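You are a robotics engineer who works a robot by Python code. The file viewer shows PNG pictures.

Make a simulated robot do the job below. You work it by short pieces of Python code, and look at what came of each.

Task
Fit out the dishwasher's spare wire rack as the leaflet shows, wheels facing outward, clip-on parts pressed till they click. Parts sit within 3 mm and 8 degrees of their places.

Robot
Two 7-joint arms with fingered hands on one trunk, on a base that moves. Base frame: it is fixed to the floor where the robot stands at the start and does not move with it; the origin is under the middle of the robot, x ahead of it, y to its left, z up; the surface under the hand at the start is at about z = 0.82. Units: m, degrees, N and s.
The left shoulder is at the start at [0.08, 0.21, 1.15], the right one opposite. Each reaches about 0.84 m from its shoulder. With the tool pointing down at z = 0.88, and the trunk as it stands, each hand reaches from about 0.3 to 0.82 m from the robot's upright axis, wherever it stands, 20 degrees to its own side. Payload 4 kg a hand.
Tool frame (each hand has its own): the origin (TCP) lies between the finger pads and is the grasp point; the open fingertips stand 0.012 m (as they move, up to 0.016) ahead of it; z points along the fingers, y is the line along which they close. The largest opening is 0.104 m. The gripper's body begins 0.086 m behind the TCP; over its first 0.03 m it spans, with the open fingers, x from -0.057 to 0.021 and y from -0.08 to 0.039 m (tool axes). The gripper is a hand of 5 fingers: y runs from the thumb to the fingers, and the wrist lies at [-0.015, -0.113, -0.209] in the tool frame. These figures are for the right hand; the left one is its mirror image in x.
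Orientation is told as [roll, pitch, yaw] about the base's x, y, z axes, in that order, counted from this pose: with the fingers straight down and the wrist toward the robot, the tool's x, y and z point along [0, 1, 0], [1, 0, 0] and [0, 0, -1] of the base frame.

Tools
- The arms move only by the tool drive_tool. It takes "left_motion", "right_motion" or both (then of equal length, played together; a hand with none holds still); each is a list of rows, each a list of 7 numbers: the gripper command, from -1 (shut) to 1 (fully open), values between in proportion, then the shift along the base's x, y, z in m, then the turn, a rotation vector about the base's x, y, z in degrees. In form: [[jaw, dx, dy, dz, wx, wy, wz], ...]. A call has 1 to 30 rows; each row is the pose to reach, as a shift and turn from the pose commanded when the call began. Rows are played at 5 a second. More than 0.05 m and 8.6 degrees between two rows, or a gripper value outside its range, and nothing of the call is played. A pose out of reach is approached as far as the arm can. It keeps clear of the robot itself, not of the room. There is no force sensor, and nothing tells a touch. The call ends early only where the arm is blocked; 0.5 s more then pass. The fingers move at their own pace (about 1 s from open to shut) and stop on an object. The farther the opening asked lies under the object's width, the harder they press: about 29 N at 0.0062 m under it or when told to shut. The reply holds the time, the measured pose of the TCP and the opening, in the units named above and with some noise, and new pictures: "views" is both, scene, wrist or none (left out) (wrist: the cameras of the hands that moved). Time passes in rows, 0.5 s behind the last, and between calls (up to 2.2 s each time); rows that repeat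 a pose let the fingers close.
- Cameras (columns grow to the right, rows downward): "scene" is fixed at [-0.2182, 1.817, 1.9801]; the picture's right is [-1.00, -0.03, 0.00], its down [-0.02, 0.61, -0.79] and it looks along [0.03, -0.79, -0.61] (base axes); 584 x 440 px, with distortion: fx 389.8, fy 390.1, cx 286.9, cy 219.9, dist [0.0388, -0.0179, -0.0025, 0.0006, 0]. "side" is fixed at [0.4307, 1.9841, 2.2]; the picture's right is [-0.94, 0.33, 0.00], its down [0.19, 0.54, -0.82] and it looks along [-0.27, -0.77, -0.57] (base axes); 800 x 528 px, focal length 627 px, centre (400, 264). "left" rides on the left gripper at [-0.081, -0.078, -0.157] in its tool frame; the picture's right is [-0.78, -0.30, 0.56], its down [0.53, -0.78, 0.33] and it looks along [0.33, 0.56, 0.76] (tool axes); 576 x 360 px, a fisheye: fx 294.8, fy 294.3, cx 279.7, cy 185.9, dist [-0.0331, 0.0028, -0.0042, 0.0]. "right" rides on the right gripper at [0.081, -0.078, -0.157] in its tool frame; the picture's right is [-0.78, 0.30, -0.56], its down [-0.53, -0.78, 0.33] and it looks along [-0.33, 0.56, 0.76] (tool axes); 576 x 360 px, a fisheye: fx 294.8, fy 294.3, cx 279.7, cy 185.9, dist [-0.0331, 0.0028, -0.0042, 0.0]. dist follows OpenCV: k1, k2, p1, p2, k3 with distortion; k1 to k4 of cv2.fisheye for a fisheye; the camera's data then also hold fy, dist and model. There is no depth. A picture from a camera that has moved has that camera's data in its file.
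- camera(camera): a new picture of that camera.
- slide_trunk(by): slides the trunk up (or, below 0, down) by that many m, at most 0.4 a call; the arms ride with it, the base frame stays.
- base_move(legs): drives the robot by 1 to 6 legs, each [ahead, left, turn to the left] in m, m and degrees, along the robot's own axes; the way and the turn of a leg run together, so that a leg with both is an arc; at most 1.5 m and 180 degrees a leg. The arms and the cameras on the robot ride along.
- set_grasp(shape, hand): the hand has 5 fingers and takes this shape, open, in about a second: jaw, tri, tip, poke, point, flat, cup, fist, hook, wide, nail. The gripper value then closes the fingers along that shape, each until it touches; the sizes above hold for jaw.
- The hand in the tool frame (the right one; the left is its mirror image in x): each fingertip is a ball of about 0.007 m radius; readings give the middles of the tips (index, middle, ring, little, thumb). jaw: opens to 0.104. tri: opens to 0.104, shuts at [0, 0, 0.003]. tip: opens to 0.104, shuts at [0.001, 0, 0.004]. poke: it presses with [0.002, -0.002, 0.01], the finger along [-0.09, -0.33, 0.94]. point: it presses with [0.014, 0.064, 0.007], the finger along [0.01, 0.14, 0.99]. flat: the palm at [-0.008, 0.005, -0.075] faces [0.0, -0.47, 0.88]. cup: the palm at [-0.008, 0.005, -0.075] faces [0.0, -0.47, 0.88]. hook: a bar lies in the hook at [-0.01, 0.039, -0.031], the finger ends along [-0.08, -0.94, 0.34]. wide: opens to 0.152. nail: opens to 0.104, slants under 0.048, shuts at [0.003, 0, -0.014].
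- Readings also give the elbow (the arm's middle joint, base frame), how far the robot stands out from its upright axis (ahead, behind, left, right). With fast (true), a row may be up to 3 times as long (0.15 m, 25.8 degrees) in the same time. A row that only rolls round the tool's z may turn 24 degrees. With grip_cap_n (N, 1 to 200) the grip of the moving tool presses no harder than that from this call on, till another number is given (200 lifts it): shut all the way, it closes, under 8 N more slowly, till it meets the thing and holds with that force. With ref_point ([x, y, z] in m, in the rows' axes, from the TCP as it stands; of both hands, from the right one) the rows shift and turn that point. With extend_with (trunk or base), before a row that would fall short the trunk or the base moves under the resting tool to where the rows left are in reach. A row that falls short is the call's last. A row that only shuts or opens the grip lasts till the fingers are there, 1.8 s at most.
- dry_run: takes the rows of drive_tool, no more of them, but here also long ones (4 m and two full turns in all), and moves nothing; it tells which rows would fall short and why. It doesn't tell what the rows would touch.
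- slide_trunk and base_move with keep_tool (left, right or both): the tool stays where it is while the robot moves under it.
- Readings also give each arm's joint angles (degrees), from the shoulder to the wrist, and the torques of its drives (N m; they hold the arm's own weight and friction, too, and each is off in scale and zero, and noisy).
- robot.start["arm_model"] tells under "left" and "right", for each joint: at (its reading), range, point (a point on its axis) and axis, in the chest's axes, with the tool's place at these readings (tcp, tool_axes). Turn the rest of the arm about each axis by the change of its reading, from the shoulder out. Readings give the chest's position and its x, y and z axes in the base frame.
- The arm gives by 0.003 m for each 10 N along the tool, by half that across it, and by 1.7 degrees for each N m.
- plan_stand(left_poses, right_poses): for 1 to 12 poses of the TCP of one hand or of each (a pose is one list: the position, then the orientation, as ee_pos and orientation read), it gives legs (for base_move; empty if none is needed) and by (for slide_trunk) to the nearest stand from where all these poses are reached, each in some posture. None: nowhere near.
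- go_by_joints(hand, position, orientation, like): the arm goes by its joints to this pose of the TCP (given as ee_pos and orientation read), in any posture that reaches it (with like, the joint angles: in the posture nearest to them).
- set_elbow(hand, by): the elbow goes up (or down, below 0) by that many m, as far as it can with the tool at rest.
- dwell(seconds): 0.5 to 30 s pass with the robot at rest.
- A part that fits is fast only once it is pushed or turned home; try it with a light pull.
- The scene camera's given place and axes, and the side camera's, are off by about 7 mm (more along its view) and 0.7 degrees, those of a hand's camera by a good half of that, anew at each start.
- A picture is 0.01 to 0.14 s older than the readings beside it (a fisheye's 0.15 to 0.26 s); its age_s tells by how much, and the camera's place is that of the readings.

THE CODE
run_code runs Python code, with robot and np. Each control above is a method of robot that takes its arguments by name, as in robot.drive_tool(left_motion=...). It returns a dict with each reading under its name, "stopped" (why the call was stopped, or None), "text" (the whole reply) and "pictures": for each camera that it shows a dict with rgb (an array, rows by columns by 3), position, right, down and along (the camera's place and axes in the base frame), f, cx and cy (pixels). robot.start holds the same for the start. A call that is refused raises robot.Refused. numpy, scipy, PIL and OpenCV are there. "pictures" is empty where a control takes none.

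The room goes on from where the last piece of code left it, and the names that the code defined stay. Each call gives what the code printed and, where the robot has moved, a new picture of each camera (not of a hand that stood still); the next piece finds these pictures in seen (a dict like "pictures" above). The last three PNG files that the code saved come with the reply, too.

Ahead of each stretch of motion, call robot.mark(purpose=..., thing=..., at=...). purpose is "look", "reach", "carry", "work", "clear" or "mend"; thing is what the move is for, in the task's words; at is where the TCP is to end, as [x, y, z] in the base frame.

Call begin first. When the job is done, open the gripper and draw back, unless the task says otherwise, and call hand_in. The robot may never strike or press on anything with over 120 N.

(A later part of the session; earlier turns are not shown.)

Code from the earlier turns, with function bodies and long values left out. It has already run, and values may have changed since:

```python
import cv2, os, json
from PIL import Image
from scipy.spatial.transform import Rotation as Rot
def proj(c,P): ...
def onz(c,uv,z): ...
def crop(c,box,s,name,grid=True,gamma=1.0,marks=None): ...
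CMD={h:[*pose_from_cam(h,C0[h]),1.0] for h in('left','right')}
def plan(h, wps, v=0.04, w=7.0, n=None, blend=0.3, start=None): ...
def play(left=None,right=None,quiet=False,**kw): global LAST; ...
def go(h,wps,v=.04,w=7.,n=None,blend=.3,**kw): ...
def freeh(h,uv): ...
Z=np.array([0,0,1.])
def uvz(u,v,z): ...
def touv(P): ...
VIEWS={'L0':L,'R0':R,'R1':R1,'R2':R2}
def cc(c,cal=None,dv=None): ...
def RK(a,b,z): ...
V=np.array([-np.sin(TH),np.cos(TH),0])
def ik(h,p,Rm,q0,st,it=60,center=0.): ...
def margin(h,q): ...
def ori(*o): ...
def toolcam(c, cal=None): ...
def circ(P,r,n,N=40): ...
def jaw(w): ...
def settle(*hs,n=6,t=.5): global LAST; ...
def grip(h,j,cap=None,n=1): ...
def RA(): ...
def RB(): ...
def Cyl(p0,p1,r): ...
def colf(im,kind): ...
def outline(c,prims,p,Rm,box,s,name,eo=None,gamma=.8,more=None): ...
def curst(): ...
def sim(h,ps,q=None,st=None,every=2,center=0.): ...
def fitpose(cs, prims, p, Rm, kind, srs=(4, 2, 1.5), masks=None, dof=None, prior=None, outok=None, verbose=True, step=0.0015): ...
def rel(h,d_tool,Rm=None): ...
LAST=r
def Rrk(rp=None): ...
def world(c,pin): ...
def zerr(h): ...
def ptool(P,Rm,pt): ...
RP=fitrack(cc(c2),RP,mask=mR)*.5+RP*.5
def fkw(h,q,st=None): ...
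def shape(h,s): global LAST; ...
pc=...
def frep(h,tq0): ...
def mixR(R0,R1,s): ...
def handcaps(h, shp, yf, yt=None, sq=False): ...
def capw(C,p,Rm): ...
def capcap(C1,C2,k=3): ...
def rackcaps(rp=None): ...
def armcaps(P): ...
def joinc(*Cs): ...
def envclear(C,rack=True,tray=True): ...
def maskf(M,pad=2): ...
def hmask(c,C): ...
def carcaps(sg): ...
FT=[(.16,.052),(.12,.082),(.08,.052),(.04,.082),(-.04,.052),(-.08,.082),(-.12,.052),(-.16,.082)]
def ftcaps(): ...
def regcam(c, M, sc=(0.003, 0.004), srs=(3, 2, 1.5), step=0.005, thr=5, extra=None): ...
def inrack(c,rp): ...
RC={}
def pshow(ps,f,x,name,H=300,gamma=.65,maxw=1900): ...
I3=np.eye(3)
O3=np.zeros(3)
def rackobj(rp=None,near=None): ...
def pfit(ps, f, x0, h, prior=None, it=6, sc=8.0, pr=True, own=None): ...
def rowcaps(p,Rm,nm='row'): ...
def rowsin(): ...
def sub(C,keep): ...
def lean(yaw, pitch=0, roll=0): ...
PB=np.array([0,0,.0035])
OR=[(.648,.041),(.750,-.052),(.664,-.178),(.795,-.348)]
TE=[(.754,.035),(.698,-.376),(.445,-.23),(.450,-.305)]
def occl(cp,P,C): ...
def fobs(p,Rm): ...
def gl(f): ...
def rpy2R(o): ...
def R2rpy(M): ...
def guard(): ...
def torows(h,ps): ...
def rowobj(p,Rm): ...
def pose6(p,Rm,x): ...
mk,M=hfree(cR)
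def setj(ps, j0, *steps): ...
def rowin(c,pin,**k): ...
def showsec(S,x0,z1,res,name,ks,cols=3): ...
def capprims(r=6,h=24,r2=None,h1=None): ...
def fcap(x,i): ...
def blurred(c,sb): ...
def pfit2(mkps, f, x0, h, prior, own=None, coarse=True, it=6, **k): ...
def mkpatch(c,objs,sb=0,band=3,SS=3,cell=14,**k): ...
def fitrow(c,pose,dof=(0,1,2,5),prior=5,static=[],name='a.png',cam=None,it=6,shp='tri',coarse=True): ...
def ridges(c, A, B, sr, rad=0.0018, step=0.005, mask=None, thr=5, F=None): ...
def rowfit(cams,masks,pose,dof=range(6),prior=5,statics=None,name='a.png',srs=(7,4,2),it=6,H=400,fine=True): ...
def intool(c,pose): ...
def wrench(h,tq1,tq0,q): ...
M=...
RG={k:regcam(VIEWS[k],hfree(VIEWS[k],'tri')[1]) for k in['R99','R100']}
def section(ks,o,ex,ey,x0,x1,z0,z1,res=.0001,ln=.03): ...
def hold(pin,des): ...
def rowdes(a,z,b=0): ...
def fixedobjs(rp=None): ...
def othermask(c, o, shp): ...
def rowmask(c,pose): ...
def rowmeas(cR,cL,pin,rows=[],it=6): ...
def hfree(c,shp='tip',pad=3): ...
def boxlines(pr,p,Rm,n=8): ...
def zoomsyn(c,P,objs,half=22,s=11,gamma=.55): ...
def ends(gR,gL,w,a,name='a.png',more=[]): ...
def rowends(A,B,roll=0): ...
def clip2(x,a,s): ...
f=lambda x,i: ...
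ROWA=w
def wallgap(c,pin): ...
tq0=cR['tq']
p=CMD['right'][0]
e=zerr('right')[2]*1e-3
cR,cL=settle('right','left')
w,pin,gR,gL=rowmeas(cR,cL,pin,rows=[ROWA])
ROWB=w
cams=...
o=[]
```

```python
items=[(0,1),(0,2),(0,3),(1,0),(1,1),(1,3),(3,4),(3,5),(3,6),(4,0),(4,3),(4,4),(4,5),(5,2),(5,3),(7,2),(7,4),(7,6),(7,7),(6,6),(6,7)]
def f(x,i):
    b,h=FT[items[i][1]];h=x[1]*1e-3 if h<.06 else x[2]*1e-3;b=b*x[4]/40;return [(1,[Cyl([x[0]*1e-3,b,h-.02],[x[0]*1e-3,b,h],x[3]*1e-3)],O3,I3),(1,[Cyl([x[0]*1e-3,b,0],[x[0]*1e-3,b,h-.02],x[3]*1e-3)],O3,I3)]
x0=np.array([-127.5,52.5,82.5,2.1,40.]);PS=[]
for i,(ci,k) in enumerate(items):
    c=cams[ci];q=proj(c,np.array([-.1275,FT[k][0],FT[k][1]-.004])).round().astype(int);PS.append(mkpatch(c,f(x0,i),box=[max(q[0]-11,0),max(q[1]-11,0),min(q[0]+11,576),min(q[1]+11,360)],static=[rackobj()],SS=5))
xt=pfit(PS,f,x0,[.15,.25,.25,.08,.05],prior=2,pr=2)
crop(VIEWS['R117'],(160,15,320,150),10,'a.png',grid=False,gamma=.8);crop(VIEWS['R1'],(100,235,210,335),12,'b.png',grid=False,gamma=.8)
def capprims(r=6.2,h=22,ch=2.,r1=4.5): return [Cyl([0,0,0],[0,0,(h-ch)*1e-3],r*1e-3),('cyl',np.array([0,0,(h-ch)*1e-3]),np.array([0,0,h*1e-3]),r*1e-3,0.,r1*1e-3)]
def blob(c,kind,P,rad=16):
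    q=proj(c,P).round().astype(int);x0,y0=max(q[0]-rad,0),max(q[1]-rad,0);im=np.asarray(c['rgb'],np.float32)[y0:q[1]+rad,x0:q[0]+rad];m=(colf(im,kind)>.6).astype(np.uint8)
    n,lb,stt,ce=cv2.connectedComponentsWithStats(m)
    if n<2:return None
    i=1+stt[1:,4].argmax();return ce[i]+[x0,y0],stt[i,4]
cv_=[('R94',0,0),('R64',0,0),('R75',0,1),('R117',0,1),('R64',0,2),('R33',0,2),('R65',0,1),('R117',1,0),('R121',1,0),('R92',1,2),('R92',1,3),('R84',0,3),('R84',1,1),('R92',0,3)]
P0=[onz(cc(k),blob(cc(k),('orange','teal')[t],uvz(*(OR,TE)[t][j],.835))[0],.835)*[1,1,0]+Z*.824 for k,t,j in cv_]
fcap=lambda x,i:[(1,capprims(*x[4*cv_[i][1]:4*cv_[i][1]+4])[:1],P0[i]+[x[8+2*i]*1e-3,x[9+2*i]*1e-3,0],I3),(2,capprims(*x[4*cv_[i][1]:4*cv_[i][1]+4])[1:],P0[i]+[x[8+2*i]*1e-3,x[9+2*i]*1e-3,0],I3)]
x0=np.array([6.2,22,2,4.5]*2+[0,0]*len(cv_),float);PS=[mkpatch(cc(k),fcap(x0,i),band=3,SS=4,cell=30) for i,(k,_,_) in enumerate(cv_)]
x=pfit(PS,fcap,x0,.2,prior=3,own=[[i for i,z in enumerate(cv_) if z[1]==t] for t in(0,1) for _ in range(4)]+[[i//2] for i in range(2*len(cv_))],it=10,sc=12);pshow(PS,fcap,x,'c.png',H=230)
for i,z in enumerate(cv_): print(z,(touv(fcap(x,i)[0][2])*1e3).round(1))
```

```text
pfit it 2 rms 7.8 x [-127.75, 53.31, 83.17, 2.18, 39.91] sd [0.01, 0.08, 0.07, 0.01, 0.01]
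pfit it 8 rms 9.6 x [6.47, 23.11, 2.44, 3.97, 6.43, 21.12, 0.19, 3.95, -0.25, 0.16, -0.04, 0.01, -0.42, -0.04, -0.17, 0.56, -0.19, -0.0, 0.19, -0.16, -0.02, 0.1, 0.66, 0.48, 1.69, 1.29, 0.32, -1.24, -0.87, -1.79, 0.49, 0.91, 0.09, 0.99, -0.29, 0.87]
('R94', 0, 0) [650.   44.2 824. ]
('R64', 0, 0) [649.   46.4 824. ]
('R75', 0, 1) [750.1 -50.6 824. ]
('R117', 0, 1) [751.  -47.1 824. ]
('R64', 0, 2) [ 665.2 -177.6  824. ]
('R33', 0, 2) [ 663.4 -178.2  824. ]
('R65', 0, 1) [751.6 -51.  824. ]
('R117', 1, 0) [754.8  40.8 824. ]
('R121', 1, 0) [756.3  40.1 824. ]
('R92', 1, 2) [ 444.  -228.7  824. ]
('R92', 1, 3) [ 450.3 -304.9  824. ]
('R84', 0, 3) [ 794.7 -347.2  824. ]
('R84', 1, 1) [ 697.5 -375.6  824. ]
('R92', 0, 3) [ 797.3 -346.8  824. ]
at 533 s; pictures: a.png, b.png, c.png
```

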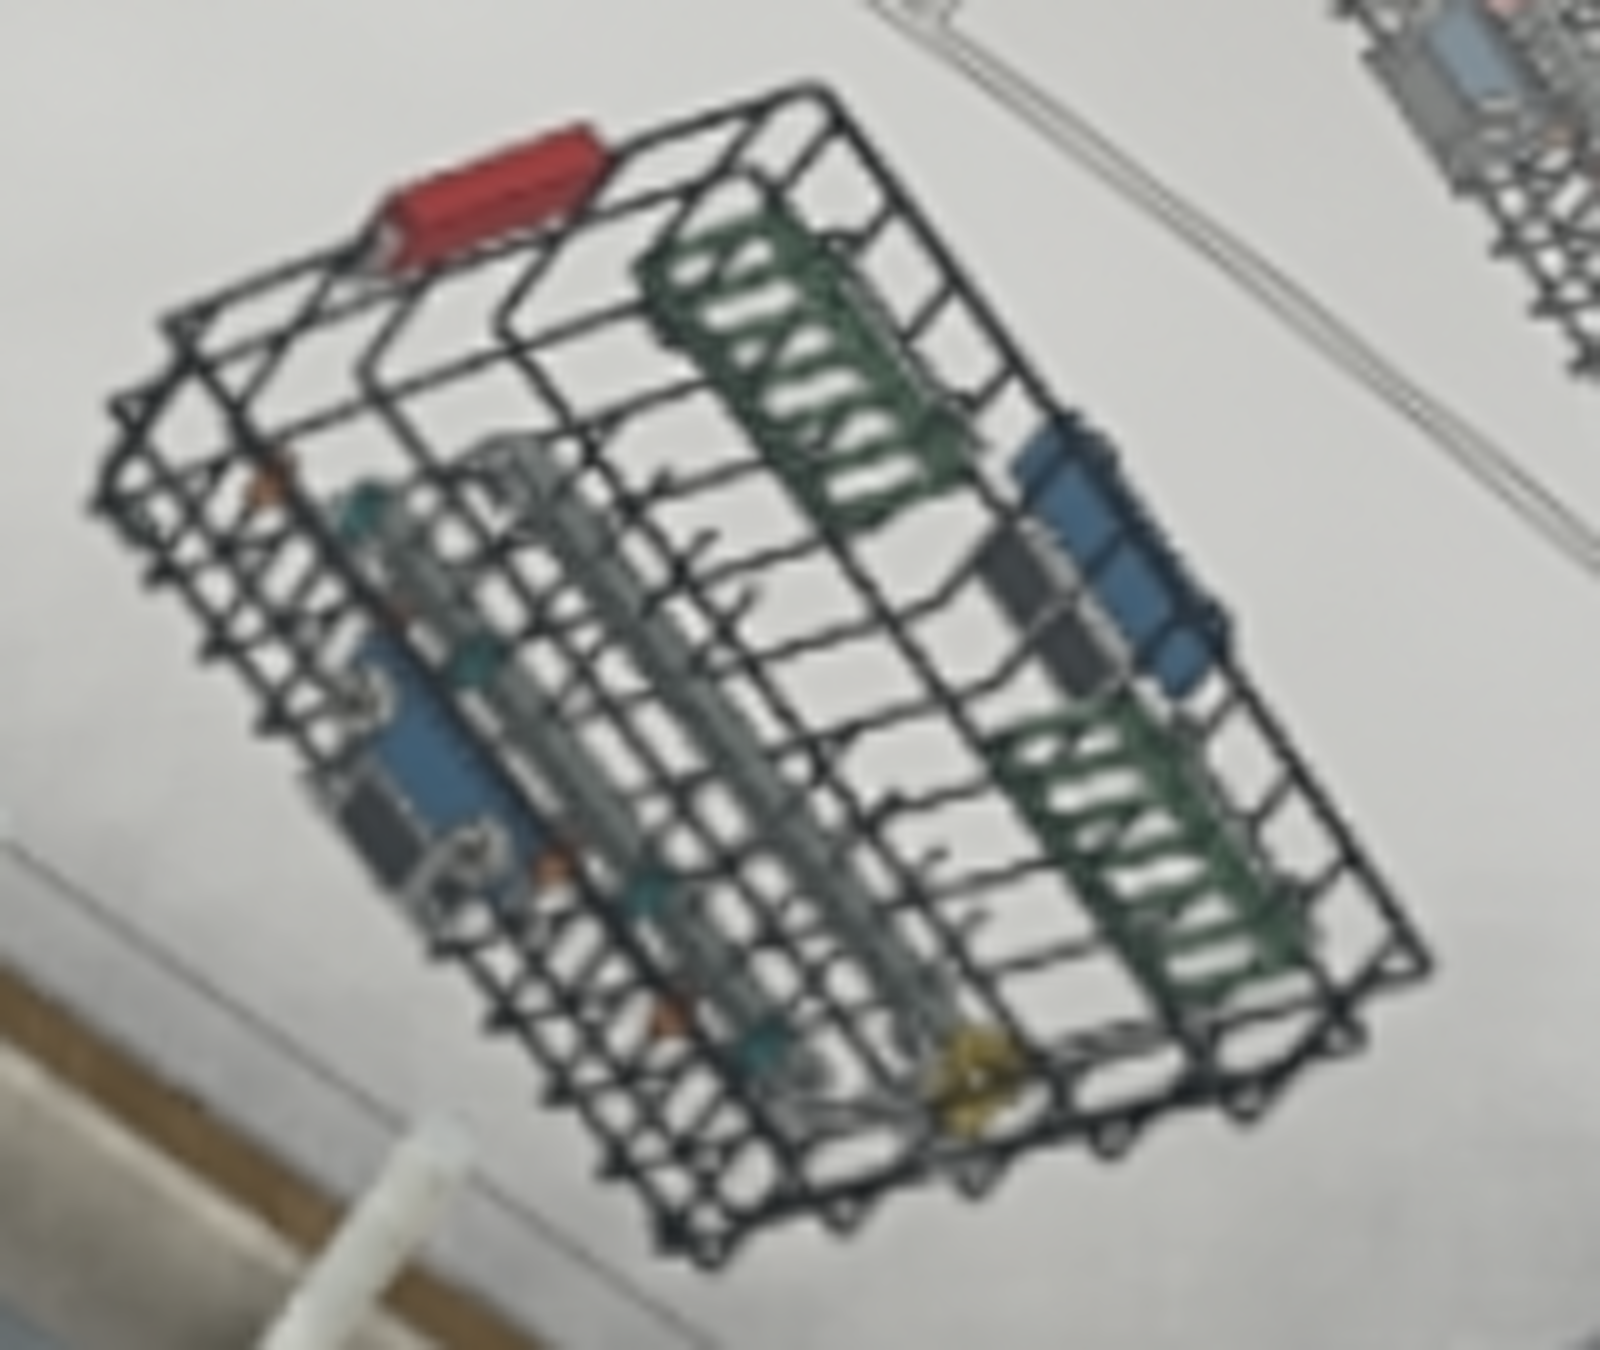

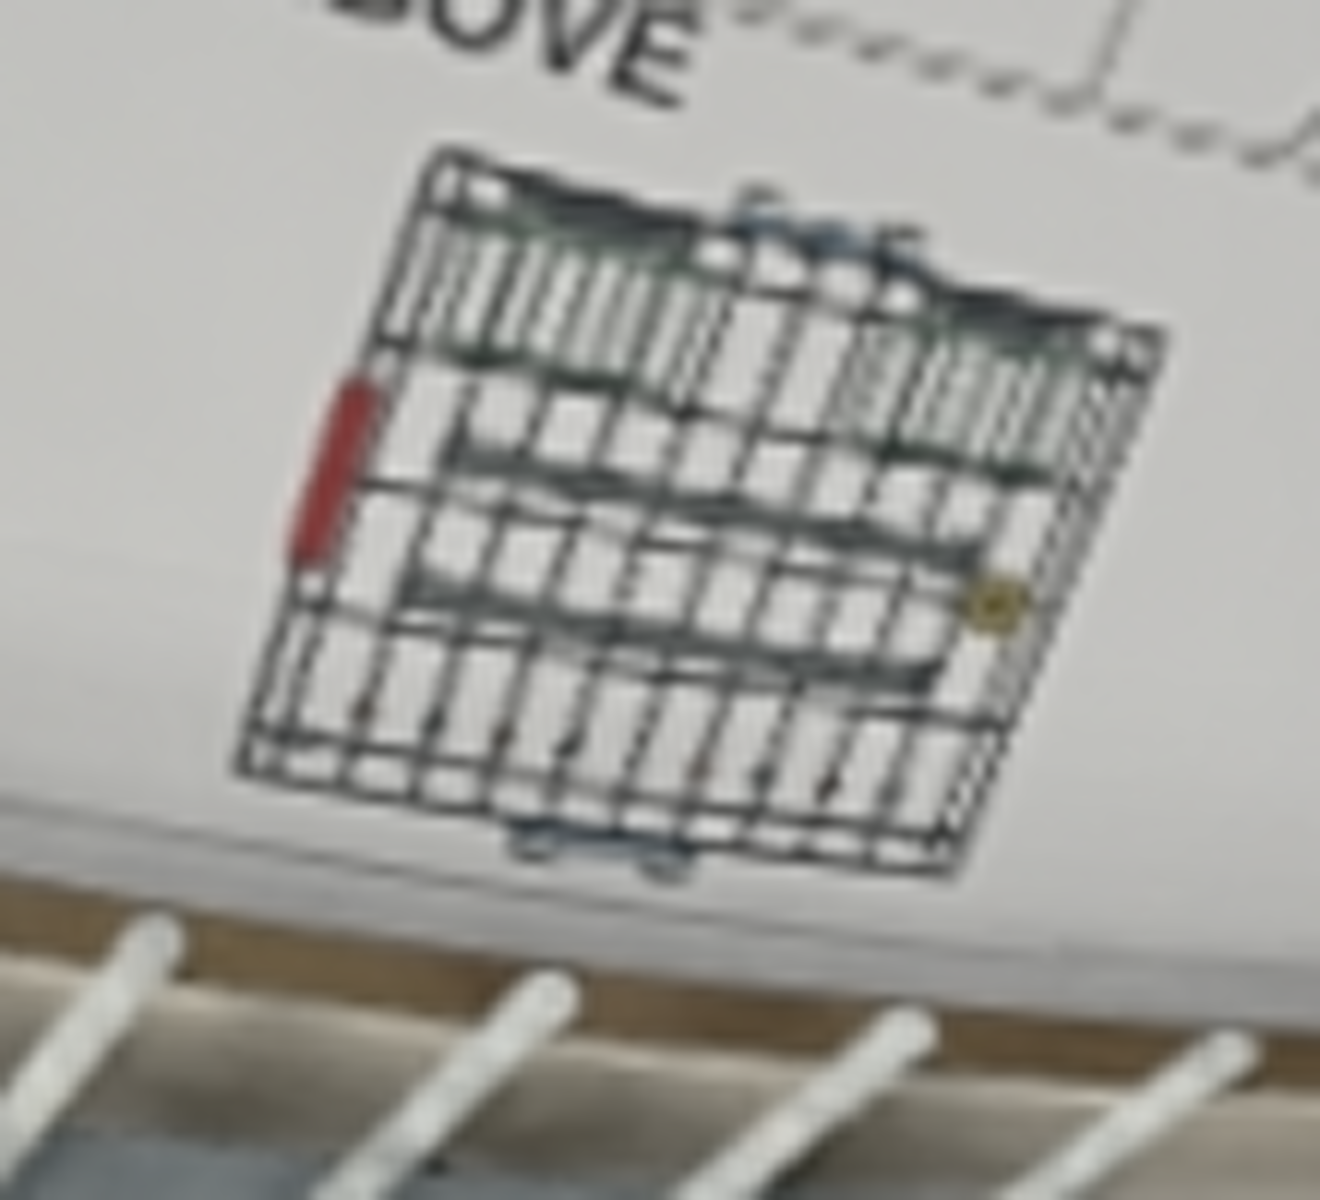

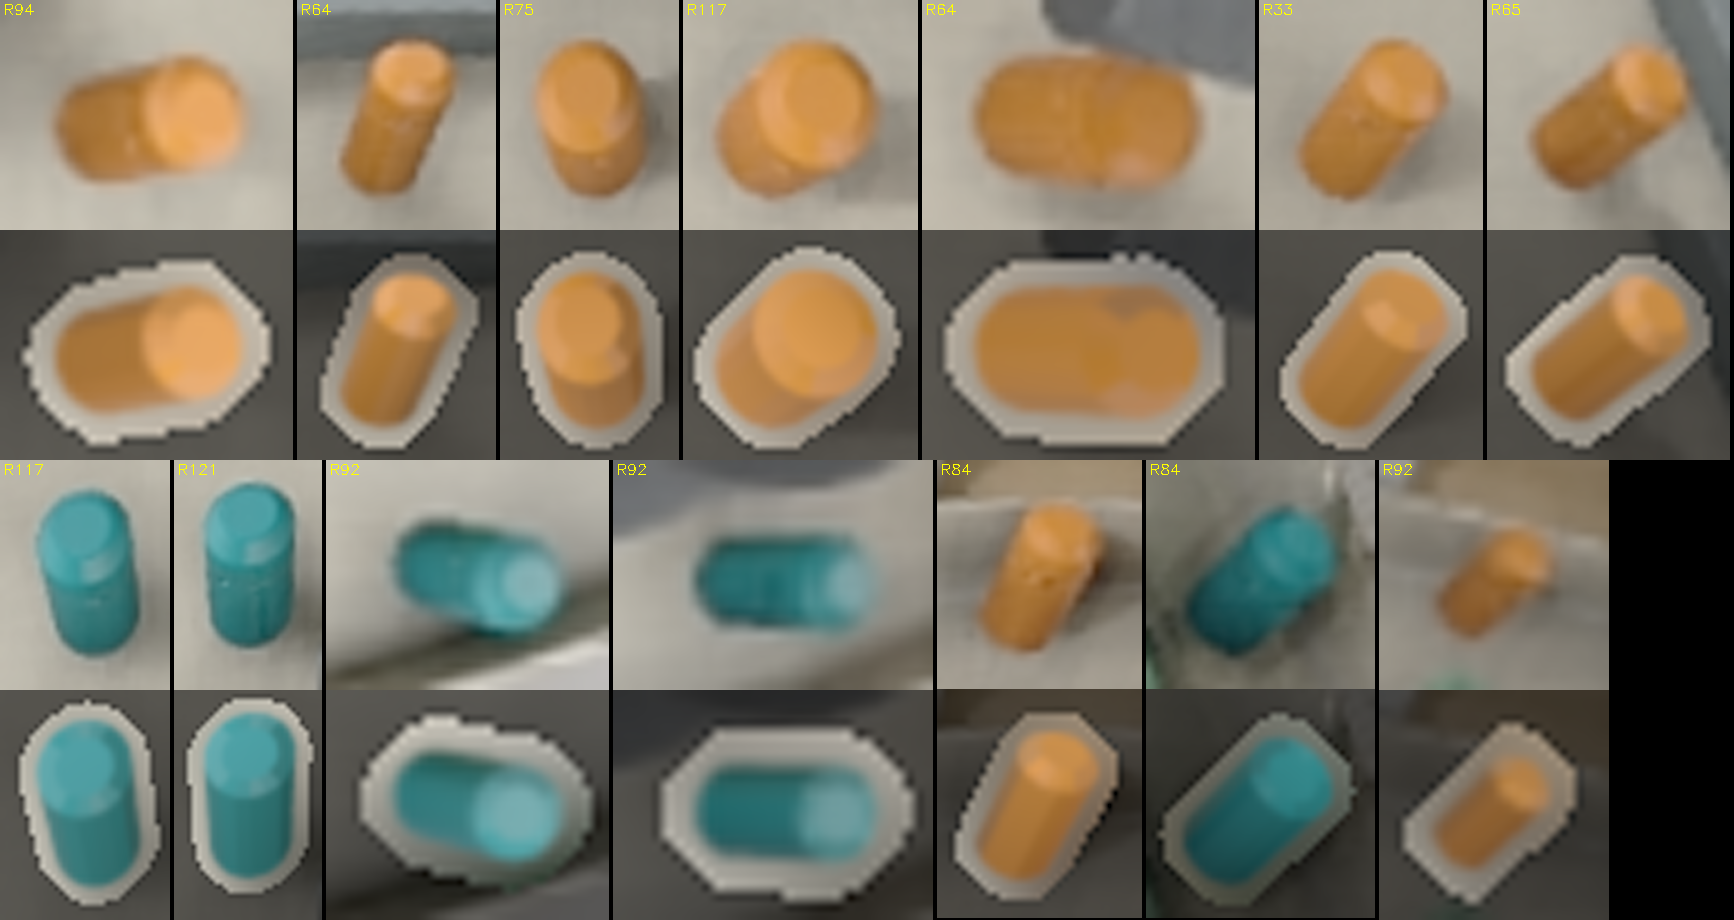

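```python
FTH={True:.0531,False:.083};TA_=-.12775
def tine(k): b,h=FT[k];return np.array([TA_,b*.9985,FTH[h<.06]])
CAPP=capprims(6.45,23,2.4,4.)
OR=[(.6495,.045),(.7505,-.0485),(.6643,-.178),(.7955,-.347)];TE=[(.7555,.0405),(.6975,-.3756),(.444,-.2287),(.4503,-.305)]
DONE=[]
def rackenv(skip=None):
    F_=ftcaps();F_=sub(F_,lambda i:i!=skip);Cs=[rackcaps(),carcaps(1),carcaps(-1),rowcaps(*ROWA),rowcaps(*ROWB),F_]
    for k in DONE:
        if k!=skip: t=tine(k);Cs.append((['cap'],RK(t[0],t[1],t[2]-.009)[None],RK(t[0],t[1],t[2]+.002)[None],np.array([.0065])))
    return joinc(*Cs)
def leftcaps(): q,P,_,_=sim('left',[CMD['left']],every=0)[0];return joinc(armcaps(P),capw(handcaps('left','tip',25),*CMD['left'][:2]))
def check(ps,H,extra=None,skip=None,h='right',q=None,other=None):
    o=sim(h,ps,q=q,every=0,center=.05);E=rackenv(skip);LC=other or leftcaps();R_=[]
    for q,P,p_,Rm in o:
        C=capw(H,p_,Rm)
        if extra is not None: C=joinc(C,capw(extra,p_,Rm))
        A=joinc(C,armcaps(P));R_.append((capcap(A,E,1)[0],capcap(A,LC,1)[0],envclear(A,False,False),round(margin(h,q)),round(np.linalg.norm(fkw(h,q)[0]-p_)*1e3)))
    print(len(ps),'rows; rack',min((r[0] for r in R_),key=lambda x:x[2]),'other',min((r[1] for r in R_),key=lambda x:x[2]),'env',min(r[2] for r in R_),'margin',min(r[3] for r in R_),'err',max(r[4] for r in R_),'q',o[-1][0].round());return o
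GH=.0165   # ball centres above the cap's foot
def pickpose(uv,yaw): Rm=ori(0,0,yaw);return ptool(uvz(*uv,.824+GH),Rm,np.array([.0005,-.0004,.0035])),Rm
p=CMD['right'][0];pg,Rg=pickpose(OR[0],55);zc=.965
psA=plan('right',[(p*[1,1,0]+Z*.93,None,None,.022)],start=[p+Z*.003,CMD['right'][1],jaw(.024)]);o=check(psA,handcaps('right','tri',19,20))
psB=plan('right',[(p*[1,1,0]+Z*zc-V*.06,mixR(CMD['right'][1],Rg,.2),None),(pg*[1,1,0]+Z*zc,Rg,None),(pg+Z*.03,None,None,.03),(pg,None,None,.012)],v=.045,start=psA[-1]);o=check(psB,handcaps('right','tip',19,20),q=o[-1][0])
for k in(0,2,4,6,1,3,5,7):
  for yaw in(50,55,60):
    Rm=lean(yaw);pt=ptool(RK(*(tine(k)+[0,0,GH-.015])),Rm,PB);print(k,yaw,end=' ');check([[pt+Z*z,Rm,0] for z in(.1,.05,.02,0)],handcaps('right','tip',16,17),skip=k,q=o[-1][0])
```

```text
6 rows; rack ('th0', 'row', 2.1) other ('fore', 'elbow', 52.3) env (19, 'table') margin 20 err 0 q [-51.  37. -19.  64. -27. -95.  80.]
17 rows; rack ('ix0', 'top', 19.3) other ('fore', 'upper', 69.4) env (13, 'table') margin 20 err 0 q [-13.  -7.  20.  98.  32. -68. -54.]
0 50 4 rows; rack ('th2', 'top', 4.9) other ('cam', 'fore', -39.8) env (56, 'table') margin 40 err 0 q [-56.  46. -23.  42.  -8. -57.  45.]
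0 55 4 rows; rack ('th2', 'top', 7.8) other ('cam', 'fore', -35.2) env (56, 'table') margin 41 err 0 q [-55.  46. -23.  43.  -5. -55.  38.]
0 60 4 rows; rack ('th1', 'ftine', 7.4) other ('cam', 'elbow', -30.6) env (56, 'table') margin 42 err 0 q [-54.  45. -22.  44.  -2. -53.  30.]
2 50 4 rows; rack ('th2', 'top', 4.9) other ('cam', 'elbow', -16.5) env (56, 'table') margin 34 err 0 q [-49.  30. -24.  68. -11. -65.  39.]
2 55 4 rows; rack ('th2', 'top', 7.8) other ('cam', 'elbow', -8.0) env (56, 'table') margin 35 err 0 q [-48.  29. -23.  68.  -8. -63.  32.]
2 60 4 rows; rack ('th1', 'ftine', 7.4) other ('cam', 'elbow', 1.2) env (56, 'table') margin 37 err 0 q [-47.  29. -22.  69.  -4. -61.  25.]
4 50 4 rows; rack ('th2', 'top', 4.9) other ('cam', 'upper', 66.6) env (56, 'table') margin 28 err 0 q [-38.   7. -22.  94. -13. -67.  27.]
4 55 4 rows; rack ('th2', 'top', 7.8) other ('cam', 'upper', 75.3) env (56, 'table') margin 29 err 0 q [-38.   6. -21.  95.  -9. -66.  20.]
4 60 4 rows; rack ('th1', 'ftine', 7.6) other ('cam', 'upper', 84.5) env (56, 'table') margin 30 err 0 q [-37.   6. -19.  95.  -5. -65.  12.]
6 50 4 rows; rack ('th2', 'top', 4.9) other ('cam', 'upper', 130.6) env (56, 'table') margin 26 err 0 q [-31.  -9. -19. 108. -12. -64.  15.]
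6 55 4 rows; rack ('th2', 'top', 7.8) other ('cam', 'upper', 139.7) env (56, 'table') margin 26 err 0 q [-32.  -9. -16. 108.  -7. -63.   8.]
6 60 4 rows; rack ('th1', 'ftine', 7.7) other ('cam', 'upper', 149.2) env (56, 'table') margin 26 err 0 q [-32.  -9. -14. 108.  -2. -63.  -0.]
1 50 4 rows; rack ('th1', 'top', 17.9) other ('cam', 'elbow', -32.6) env (85, 'table') margin 33 err 0 q [-52.  38. -23.  60.  -9. -67.  40.]
1 55 4 rows; rack ('th1', 'top', 20.0) other ('cam', 'elbow', -28.8) env (85, 'table') margin 35 err 0 q [-51.  38. -22.  61.  -6. -65.  33.]
1 60 4 rows; rack ('th1', 'top', 22.2) other ('cam', 'elbow', -22.8) env (85, 'table') margin 36 err 0 q [-50.  37. -22.  62.  -2. -63.  27.]
3 50 4 rows; rack ('th1', 'top', 17.9) other ('cam', 'upper', 14.2) env (85, 'table') margin 26 err 0 q [-46.  23. -22.  82. -11. -72.  34.]
3 55 4 rows; rack ('th1', 'top', 20.0) other ('cam', 'upper', 21.4) env (85, 'table') margin 27 err 0 q [-45.  23. -21.  82.  -8. -70.  27.]
3 60 4 rows; rack ('th1', 'top', 22.2) other ('cam', 'upper', 29.6) env (85, 'table') margin 29 err 0 q [-44.  23. -21.  83.  -4. -69.  20.]
5 50 4 rows; rack ('th1', 'top', 17.9) other ('cam', 'upper', 91.6) env (85, 'table') margin 21 err 0 q [-36.   1. -20. 106. -12. -72.  21.]
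5 55 4 rows; rack ('th1', 'top', 20.0) other ('cam', 'upper', 100.4) env (85, 'table') margin 22 err 0 q [-36.   1. -18. 106.  -8. -71.  14.]
5 60 4 rows; rack ('th1', 'top', 22.2) other ('cam', 'upper', 109.6) env (85, 'table') margin 23 err 0 q [-35.   1. -17. 106.  -4. -70.   7.]
7 50 4 rows; rack ('th1', 'top', 17.9) other ('cam', 'upper', 155.8) env (85, 'table') margin 17 err 0 q [-30. -15. -15. 118.  -9. -67.   8.]
7 55 4 rows; rack ('th1', 'top', 20.0) other ('cam', 'upper', 165.0) env (85, 'table') margin 17 err 0 q [-30. -15. -12. 118.  -3. -67.   1.]
7 60 4 rows; rack ('th1', 'top', 19.4) other ('cam', 'upper', 174.4) env (85, 'table') margin 17 err 0 q [-31. -14.  -9. 118.   2. -67.  -7.]
at 533 s; pictures: none, as the robot has not moved
```

```python
RS=[]
for k in(0,1,2):
    Rm=lean(57);pt=ptool(RK(*(tine(k)+[0,0,GH-.015])),Rm,PB);o=sim('right',[[pt+Z*z,Rm,0] for z in(.09,.05,.02,0)],q=np.array([-50,40,-22,55,-5,-60,35.]),every=0,center=.05)
    RS+=[joinc(armcaps(P),capw(handcaps('right','tip',17),p_,R_)) for q,P,p_,R_ in o]
RS=joinc(*RS);stc=curst()
q=np.array(LAST['left_joint angles']);print(q,touv(LAST['left_elbow']))
for i in range(9):
    q,e,P=ik('left',*CMD['left'][:2],q,stc);print(q.round(),touv(P[3]).round(3),capcap(joinc(armcaps(P),capw(handcaps('left','tip',25),*CMD['left'][:2])),RS,1));q=q+[4,0,-10,0,6,0,0]
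```

```text
[  43.2   36.6    8.6   72.6   33.8 -115.3  -62.5] [0.36052915 0.46873291 1.0643    ]
[  42.   37.    8.   72.   34. -115.  -62.] [0.359 0.471 1.068] [('fore', 'cam', -31.0)]
[  48.   36.   -0.   72.   39. -113.  -59.] [0.344 0.48  1.067] [('elbow', 'cam', -17.3)]
[  53.   37.   -9.   72.   44. -111.  -57.] [0.328 0.489 1.068] [('elbow', 'cam', -2.6)]
[  58.   37.  -17.   72.   49. -109.  -55.] [0.313 0.499 1.07 ] [('fore', 'cam', 12.9)]
[  63.   39.  -25.   72.   54. -106.  -52.] [0.298 0.509 1.074] [('fore', 'cam', 28.4)]
[  68.   40.  -34.   72.   59. -103.  -50.] [0.283 0.52  1.08 ] [('fore', 'cam', 43.2)]
[  72.   42.  -42.   72.   65. -100.  -49.] [0.268 0.531 1.088] [('fore', 'cam', 56.9)]
[ 76.  45. -50.  72.  70. -96. -47.] [0.254 0.543 1.099] [('ix0', 'palm', 58.0)]
[ 79.  48. -57.  72.  75. -93. -46.] [0.241 0.555 1.112] [('ix0', 'palm', 58.0)]
at 533 s; pictures: none, as the robot has not moved
```

```python
robot.mark(purpose='clear',thing='second tine row',at=psA[-1][0].tolist())
r=play(right=[[p+Z*.003,CMD['right'][1],jaw(.024)]]*2,grip_cap_n=200);print(r['right_fingertips'])
psA=plan('right',[(p*[1,1,0]+Z*.94,None,None,.022)]);r=play(right=psA)
r=robot.set_elbow(hand='left',by=.03);LAST=r;print(touv(r['left_elbow']),r['left_joint angles'])
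robot.mark(purpose='reach',thing='orange cap',at=pg.tolist())
r=shape('right','tip');CMD['right'][2]=jaw(.024)
psB=plan('right',[(p*[1,1,0]+Z*zc-V*.06,mixR(CMD['right'][1],Rg,.2),None),(pg*[1,1,0]+Z*zc,Rg,None),(pg+Z*.03,None,None,.03),(pg+Z*.006,None,None,.012)],v=.045);o=check(psB,handcaps('right','tip',19,20))
r=play(right=psB);cR=settle('right')
def capfit(cams,masks,pose,kind,dof=(0,1,2),prior=3,srs=(5,3,1.5),name='a.png',fine=True,statics=None,H=350):
    B=np.eye(6)[:,list(dof)];pv=np.broadcast_to(prior,len(dof))*np.array([1e-3]*3+[np.pi/180]*3)[list(dof)]
    ctr=np.array([0,0,.0115]);prs=[Cyl([0,0,-.0115],[0,0,.0091],.00645),Cyl([0,0,.009],[0,0,.0113],.0041)]
    p,Rm,E=fitpose(cams,prs,pose[0]+pose[1]@ctr,pose[1],kind,srs=srs,masks=masks,dof=B,prior=pv,step=.0008)
    T=[]
    for c,e in zip(cams,E):
        q=proj(c,p).round().astype(int);hw=int(.019*c['f']/np.linalg.norm(p-c['position']))+4;box=[max(q[0]-hw,0),max(q[1]-hw,0),min(q[0]+hw,576),min(q[1]+hw,360)];s=500/(2*hw);t=outline(c,prs,p,Rm,box,s,name,e[0]);T.append(np.pad(t,((0,504-t.shape[0]),(0,504-t.shape[1]),(0,0))))
    Image.fromarray(np.hstack(T)).save(name);return p-Rm@ctr,Rm
mk,M=hfree(cR,'tip',1);pc=capfit([cc(cR)],[mk],(uvz(*OR[0],.824),I3),'orange',prior=[3,3,.7]);print('in tool',(intool(cR,pc)[0]*1e3).round(1))
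```

```text
right t 533.6 pos [0.6299, 0.3024, 0.8455] [-0.2, -1.0, -10.8] err mm [-1.   0.9  0.3] deg [ 0.2  0.  -0.1] w 0.0179 q [-46.0, 37.0, -34.3, 51.0, -18.3, -84.3, 93.6]
[[0.0104, 0.0154, 0.004], [-0.0089, 0.0171, 0.0039], [-0.0242, -0.0054, -0.0652], [-0.0351, -0.005, -0.071], [-0.0008, -0.0192, 0.0041]]
right t 535.5 pos [0.6323, 0.3007, 0.9381] [-0.1, -1.0, -10.9] err mm [ 1.4 -0.8 -1.9] deg [ 0.3  0.  -0.2] w 0.0249 q [-42.7, 40.1, -34.9, 65.6, -16.6, -98.6, 85.4]
[0.25878    0.53672932 1.0944    ] [75.2, 44.1, -46.7, 72.7, 68.3, -98.2, -48.0]
16 rows; rack ('ix0', 'top', 19.3) other ('cam', 'cam', 134.1) env (19, 'table') margin 16 err 0 q [  4.  -7.   4. 100.  30. -70. -55.]
right t 542.4 pos [0.6497, -0.0268, 0.8514] [0.3, -0.2, 49.0] err mm [-1.5 -1.3  1.4] deg [0.3 0.1 0.2] w 0.0258 q [18.8, -7.6, -8.7, 100.4, 29.6, -71.3, -57.3]
shot R129
  right act-cmd [-0.4 -0.2  1.3] [ 0.24 -0.06  0.07] read-cmd [-1.6 -1.3  1.3] w 0.0258 tips [[0.5, 19.1, 4.1], [-9.2, -4.0, -46.6], [0.1, -20.1, 3.9]]
fit n [92] med 0.15 d mm [ 0.9 -0.4  0.1] deg [0. 0. 0.] sd [0.35 0.05 0.52]
Traceback (most recent call last):
  File "code308", line 17, in <module>
    mk,M=hfree(cR,'tip',1);pc=capfit([cc(cR)],[mk],(uvz(*OR[0],.824),I3),'orange',prior=[3,3,.7]);print('in tool',(intool(cR,pc)[0]*1e3).round(1))
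                              ~~~~~~^^^^^^^^^^^^^^^^^^^^^^^^^^^^^^^^^^^^^^^^^^^^^^^^^^^^^^^^^^^^^
  File "code308", line 15, in capfit
    q=proj(c,p).round().astype(int);hw=int(.019*c['f']/np.linalg.norm(p-c['position']))+4;box=[max(q[0]-hw,0),max(q[1]-hw,0),min(q[0]+hw,576),min(q[1]+hw,360)];s=500/(2*hw);t=outline(c,prs,p,Rm,box,s,name,e[0]);T.append(np.pad(t,((0,504-t.shape[0]),(0,504-t.shape[1]),(0,0))))
                                                                                                                                                                               ~~~~~~~^^^^^^^^^^^^^^^^^^^^^^^^^^^^
  File "code41", line 74, in outline
    for q in (eo[0][:,1:3]-np.array(box[:2])+.5)*s-.5: cv2.circle(o,(int(round(q[0])),int(round(q[1]))),1,(255,255,0),-1)
              ~~~~~^^^^^^^
IndexError: too many indices for array: array is 1-dimensional, but 2 were indexed
at 543 s; pictures: scene, right, side, a.png
```

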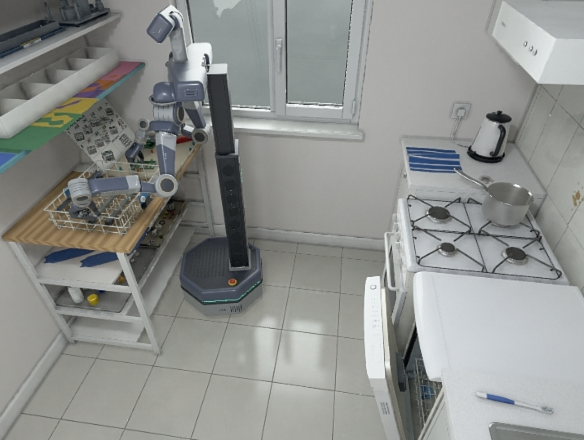

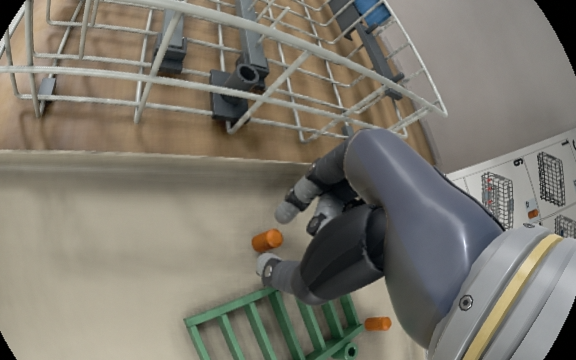

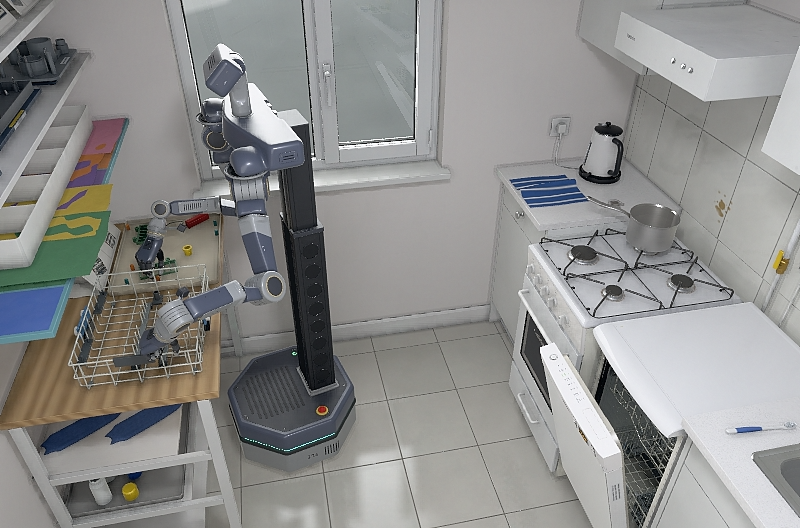

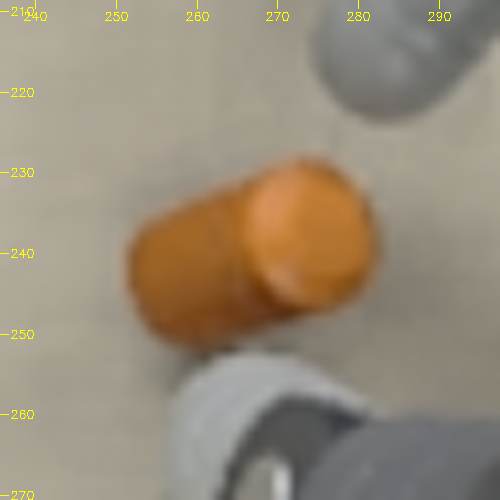

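```python
def capfit(cams,masks,pose,kind,dof=(0,1,2),prior=3,srs=(5,3,1.5),name='a.png',more=None):
    B=np.eye(6)[:,list(dof)];pv=np.broadcast_to(prior,len(dof))*np.array([1e-3]*3+[np.pi/180]*3)[list(dof)]
    ctr=np.array([0,0,.0115]);prs=[Cyl([0,0,-.0115],[0,0,.0091],.00645),Cyl([0,0,.009],[0,0,.0113],.0041)]
    p,Rm,E=fitpose(cams,prs,pose[0]+pose[1]@ctr,pose[1],kind,srs=srs,masks=masks,dof=B,prior=pv,step=.0008)
    T=[]
    for c,e in zip(cams,E):
        q=proj(c,p-Rm@ctr*.6).round().astype(int);hw=int(.024*c['f']/np.linalg.norm(p-c['position']))+4;box=[max(q[0]-hw,0),max(q[1]-hw,0),min(q[0]+hw,576),min(q[1]+hw,360)];s=500/(2*hw);t=outline(c,prs,p,Rm,box,s,name,e,more=more);T.append(np.pad(t,((0,504-t.shape[0]),(0,504-t.shape[1]),(0,0))))
    Image.fromarray(np.hstack(T)).save(name);return p-Rm@ctr,Rm
for pz in(.3,10):
    pc=capfit([cc(cR)],[mk],(uvz(*OR[0],.824),I3),'orange',prior=[10,10,pz]);print('in tool',(intool(cR,pc)[0]*1e3).round(1))
g=regcam(cR,M);print(g['pose'][0],cR['read'][0])
```

```text
fit n [92] med 0.15 d mm [ 0.9 -0.3  0. ] deg [0. 0. 0.] sd [0.2  0.05 0.28]
in tool [-0.6  0.3 27.3]
fit n [92] med 0.14 d mm [ 0.8 -0.4  0.1] deg [0. 0. 0.] sd [0.51 0.06 0.76]
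in tool [-0.6  0.2 27.2]
fitrack n 247 med 0.13 uvz [0.6468 0.3467 0.8304] yaw -8.07 []
reg R129 425 shift(a,b,z) [-1.  -0.2 -1.5] [ 0.09  0.14 -0.07]
[ 0.64971119 -0.02581274  0.84984344] [ 0.6496 -0.0268  0.8513]
at 543 s; pictures: a.png
```

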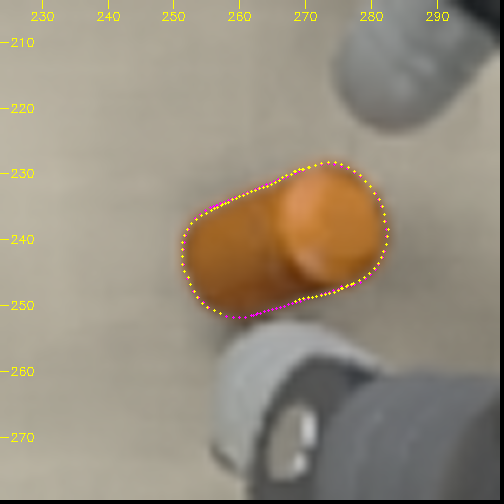

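```python
r=go('right',[(rel('right',[-.0006,.0004,.0062]),None,None)],n=2)
r=grip('right',-1,6);print(r['right_fingertips'])
cR=settle('right');mk,M=hfree(cR,'tip',1)
RFL=np.array([[0,1,0],[1,0,0],[0,0,-1.]])
pin=capfit([toolcam(cR)],[mk],(np.array([0,0,.0205]),RFL),'orange',dof=range(5),prior=[3,3,.7,4,4]);print((pin[0]*1e3).round(1),pin[1][:,2].round(3))
```

```text
right t 543.6 pos [0.6498, -0.0273, 0.8446] [0.3, -0.2, 49.0] err mm [-2.1 -1.7  0.8] deg [0.3 0.1 0.2] w 0.0258 q [18.9, -7.4, -8.6, 99.2, 29.9, -70.4, -58.0]
right t 545.1 pos [0.6498, -0.0272, 0.8449] [0.3, -0.2, 49.0] err mm [-2.1 -1.6  1.1] deg [0.3 0.1 0.2] w 0.0105 q [18.8, -7.5, -8.6, 99.3, 29.9, -70.4, -58.0]
[[0.0003, 0.0099, 0.0043], [-0.0092, -0.0033, -0.0512], [-0.0255, -0.007, -0.06], [-0.0353, -0.0076, -0.0661], [0.0, -0.013, 0.0033]]
shot R130
  right act-cmd [-0.3 -0.6  2.8] [ 0.25 -0.02  0.19] read-cmd [-2.2 -1.6  1.3] w 0.0076 tips [[0.3, 9.9, 4.3], [-9.6, -3.5, -55.8], [0.0, -13.0, 3.3]]
fit n [47] med 0.07 d mm [ 1.5 -1.4  0.1] deg [ 0.8 -0.6  0. ] sd [ 0.35  0.4   0.71 20.67 12.29]
[ 1.4 -1.6 20.6] [ 0.01   0.014 -1.   ]
at 546 s; pictures: scene, right, side, a.png
```

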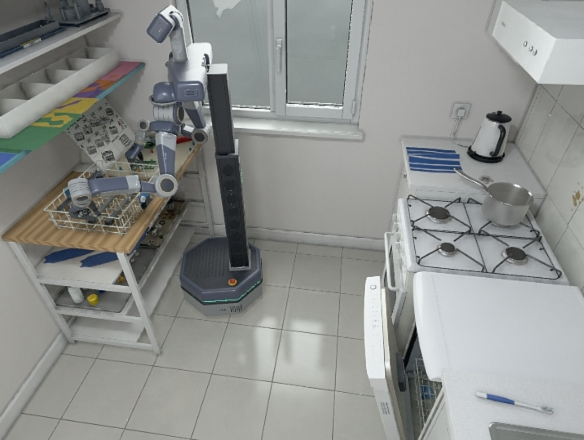

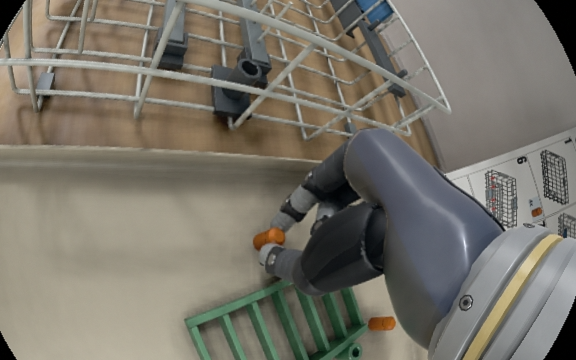

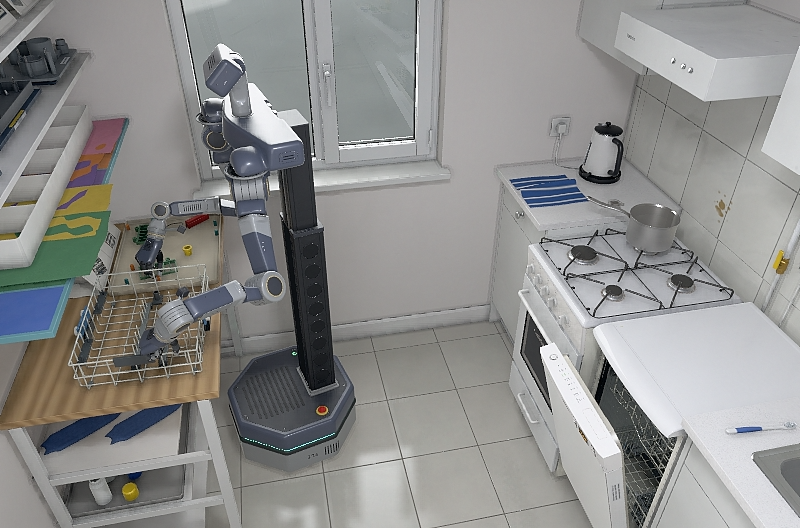

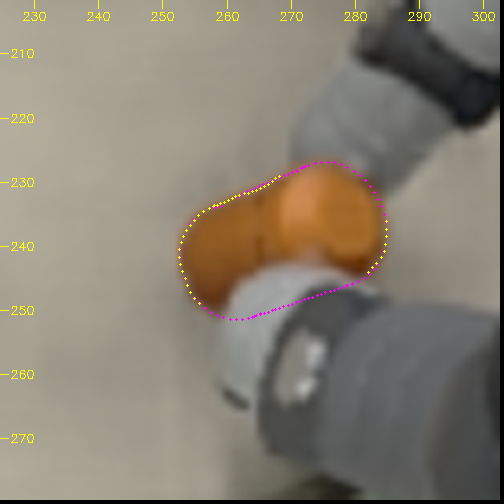

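```python
def thumbmask(c,pad=1):
    t=c['tips'];C=handcaps(c['hand'],'tip',abs(t[0][1])*1e3,abs(t[4][1])*1e3);C=sub(C,lambda i:C[0][i].startswith('th'));return maskf(hmask(c,C),pad)
pin=capfit([toolcam(cR)],[thumbmask(cR)],pin,'orange',dof=range(5),prior=[3,3,.7,4,4]);print((pin[0]*1e3).round(1),pin[1][:,2].round(3))
def upright(pin,Rm):
    # the least turn of the hand that makes the part's z vertical
    z=Rm@pin[1][:,2];ax=np.cross(z,Z);return Rot.from_rotvec(ax/(np.linalg.norm(ax)+1e-12)*np.arcsin(np.linalg.norm(ax))).as_matrix()@Rm
def capsof(pin): return ['cap'],(pin[0]+pin[1][:,2]*.005)[None],(pin[0]+pin[1][:,2]*.017)[None],np.array([.0065])
def carry(k,pin,yaw=57,hov=.011,zc=.975,run=True):
    p=CMD['right'][0];Rm=upright(pin,lean(yaw));pT=RK(*(tine(k)+[0,0,hov]))-Rm@pin[0];d=pT-p;d[2]=0;d/=np.linalg.norm(d)
    ps=plan('right',[(p+Z*.025,None,None,.014),(p*[1,1,0]+Z*zc+d*.012,mixR(CMD['right'][1],Rm,.12),None,.035),(pT*[1,1,0]+Z*zc,Rm,None),(pT,None,None,.022)],v=.042,w=7.5,blend=.3)
    check(ps,handcaps('right','tip',11,13),capsof(pin),skip=k)
    if run:
        robot.mark(purpose='carry',thing=('orange' if FT[k][1]<.06 else 'teal')+' cap',at=(pT-Z*(hov+.015)).tolist());play(right=ps)
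    return ps
k=0;ps=carry(k,pin,run=False)
```

```text
fit n [70] med 0.13 d mm [ 0.1 -0.1 -0.1] deg [-0.2 -0.4  0. ] sd [ 0.34  0.37  0.7  12.74 10.73]
[ 1.4 -1.6 20.5] [ 0.017  0.01  -1.   ]
21 rows; rack ('th0', 'ftine', 16.4) other ('palm', 'ix0', 58.6) env (5, 'table') margin 25 err 0 q [-47.  48. -40.  48.   7. -58.  40.]
at 546 s; pictures: a.png
```

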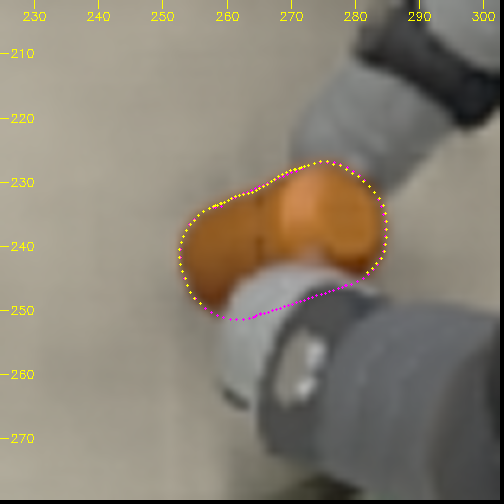

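```python
ps=carry(k,pin)
def partsmask(c):
    return rowmask(c,ROWA)|rowmask(c,ROWB)
def tinefit(c,k,M,pose=None):
    # shift of camera c (across its line of sight) that puts tine k's top where the picture shows it
    t=tine(k);d=RK(*t)-c['position'];d/=np.linalg.norm(d);e1=np.cross(d,Z);e1/=np.linalg.norm(e1);e2=np.cross(d,e1)
    f=lambda x,i:[(1,[Cyl([t[0],t[1],t[2]-.03],t,.00215)],RP[:3]+(e1*x[0]+e2*x[1])*1e-3,Rrk())]
    q=proj(c,RK(*(t-[0,0,.008]))).round().astype(int);hw=int(.012*c['f']/np.linalg.norm(RK(*t)-c['position']))+4
    p=mkpatch(c,f([0,0],0),box=[max(q[0]-hw,0),max(q[1]-hw,0),min(q[0]+hw,576),min(q[1]+hw,360)],static=[rackobj(RP)],mask=maskf(M,1),SS=5,cell=30)
    if p.m.sum()<30: return c,None
    x=pfit([p],f,[0,0],.15,prior=.7,pr=False);o=dict(c);s=-(e1*x[0]+e2*x[1])*1e-3;o['position']=c['position']+s;o['pose']=(c['pose'][0]+s,c['pose'][1]);print('  tine offset',c['name'],x.round(2),int(p.m.sum()));return o,x
def capmask(c,w):
    M=np.zeros((360,576),np.uint8);cv2.fillConvexPoly(M,cv2.convexHull(np.round(proj(c,np.vstack([circ(w[0]+w[1][:,2]*z,.0072,w[1][:,2],24) for z in(0,.023)]))).astype(np.int32)),1);return M
def capmeas(cR,cL,pin,k,kind,tfit=True,name='a.png'):
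    MR=hfree(cR,'tip')[1];gR=regcam(cR,MR|partsmask(cc(cR)));pin1=capfit([toolcam(cR)],[thumbmask(cR)],pin,kind,dof=range(5),prior=[2,2,.5,3,3],srs=(3,1.5),name=name)
    w=world(gR,pin1);ML=hfree(cL,'tip')[1];MO=othermask(cc(cL),gR,'tip');gL=regcam(cL,ML|MO|partsmask(cc(cL)))
    if tfit: gR,_=tinefit(gR,k,MR|capmask(gR,w));w=world(gR,pin1);gL,_=tinefit(gL,k,ML|MO|capmask(gL,w))
    t=RK(*tine(k));print('  right alone',((w[0]-t)@Rrk()*1e3).round(2))
    w=capfit([gR,gL],[thumbmask(cR),maskf(ML|othermask(gL,gR,'tip'),0)],w,kind,dof=range(5),prior=[2,2,1,3,3],srs=(2.5,1.5),name=name,more=[circ(t,.0021,Z,24)])
    print('  foot - tine top',((w[0]-t)@Rrk()*1e3).round(2),'tilt',np.degrees(w[1][:,2]@Rrk())[:2].round(1),'in tool',(intool(gR,w)[0]*1e3).round(1));return w,intool(gR,w),gR,gL
cR,cL=settle('right','left');w,pin,gR,gL=capmeas(cR,cL,pin,k,'orange')
```

```text
21 rows; rack ('th0', 'ftine', 16.4) other ('palm', 'ix0', 58.6) env (5, 'table') margin 25 err 0 q [-47.  48. -40.  48.   7. -58.  40.]
right t 550.2 pos [0.5772, 0.4508, 0.9131] [1.0, -0.5, 49.0] err mm [-1.6 -0.4 -0.3] deg [-0.   0.1  0.2] w 0.0 q [-48.4, 47.4, -36.6, 48.7, 4.4, -58.3, 38.8]
shot R131
  right act-cmd [0.3 0.3 0.2] [-0.1  -0.03  0.1 ] read-cmd [-1.5 -0.4  0. ] w 0.0 tips [[2.1, 3.2, 4.1], [-8.4, -3.4, -47.2], [-0.2, -8.1, 3.8]]
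shot L115
  left act-cmd [-1.   0.2 -0.9] [-0.32 -0.07  0.27] read-cmd [ 0.1  0.3 -0.5] w 0.0379 tips [[0.2, 25.2, 3.7], [8.8, -3.1, -47.3], [0.5, -26.0, 3.1]]
fitrack n 106 med 0.17 uvz [0.649  0.3472 0.8308] yaw -8.21 []
reg R131 175 shift(a,b,z) [-2.5 -0.5 -1.7] [-0.03  0.16  0.04]
numpy/_core/fromnumeric.py:3860: RuntimeWarning: Mean of empty slice.
  return _methods._mean(a, axis=axis, dtype=dtype,
numpy/_core/_methods.py:144: RuntimeWarning: invalid value encountered in scalar divide
  ret = ret.dtype.type(ret / rcount)
fit n [0] med nan d mm [0. 0. 0.] deg [0. 0. 0.] sd [ 2.    2.    0.5  52.36 52.36]
fitrack n 454 med 0.11 uvz [0.6463 0.3471 0.8293] yaw -8.30 []
reg L115 762 shift(a,b,z) [-0.5 -0.6 -0.8] [ 0.07 -0.14  0.11]
  tine offset R131 [-0.44  1.61] 226
  tine offset L115 [-0.09  1.82] 122
  right alone [-0.82 -0.32 10.34]
fit n [0, 0] med nan d mm [0. 0. 0.] deg [0. 0. 0.] sd [ 2.    2.    1.   52.36 52.36]
  foot - tine top [-0.82 -0.32 10.34] tilt [0.1 0.1] in tool [ 1.4 -1.6 20.5]
at 553 s; pictures: scene, right, side, a.png
```

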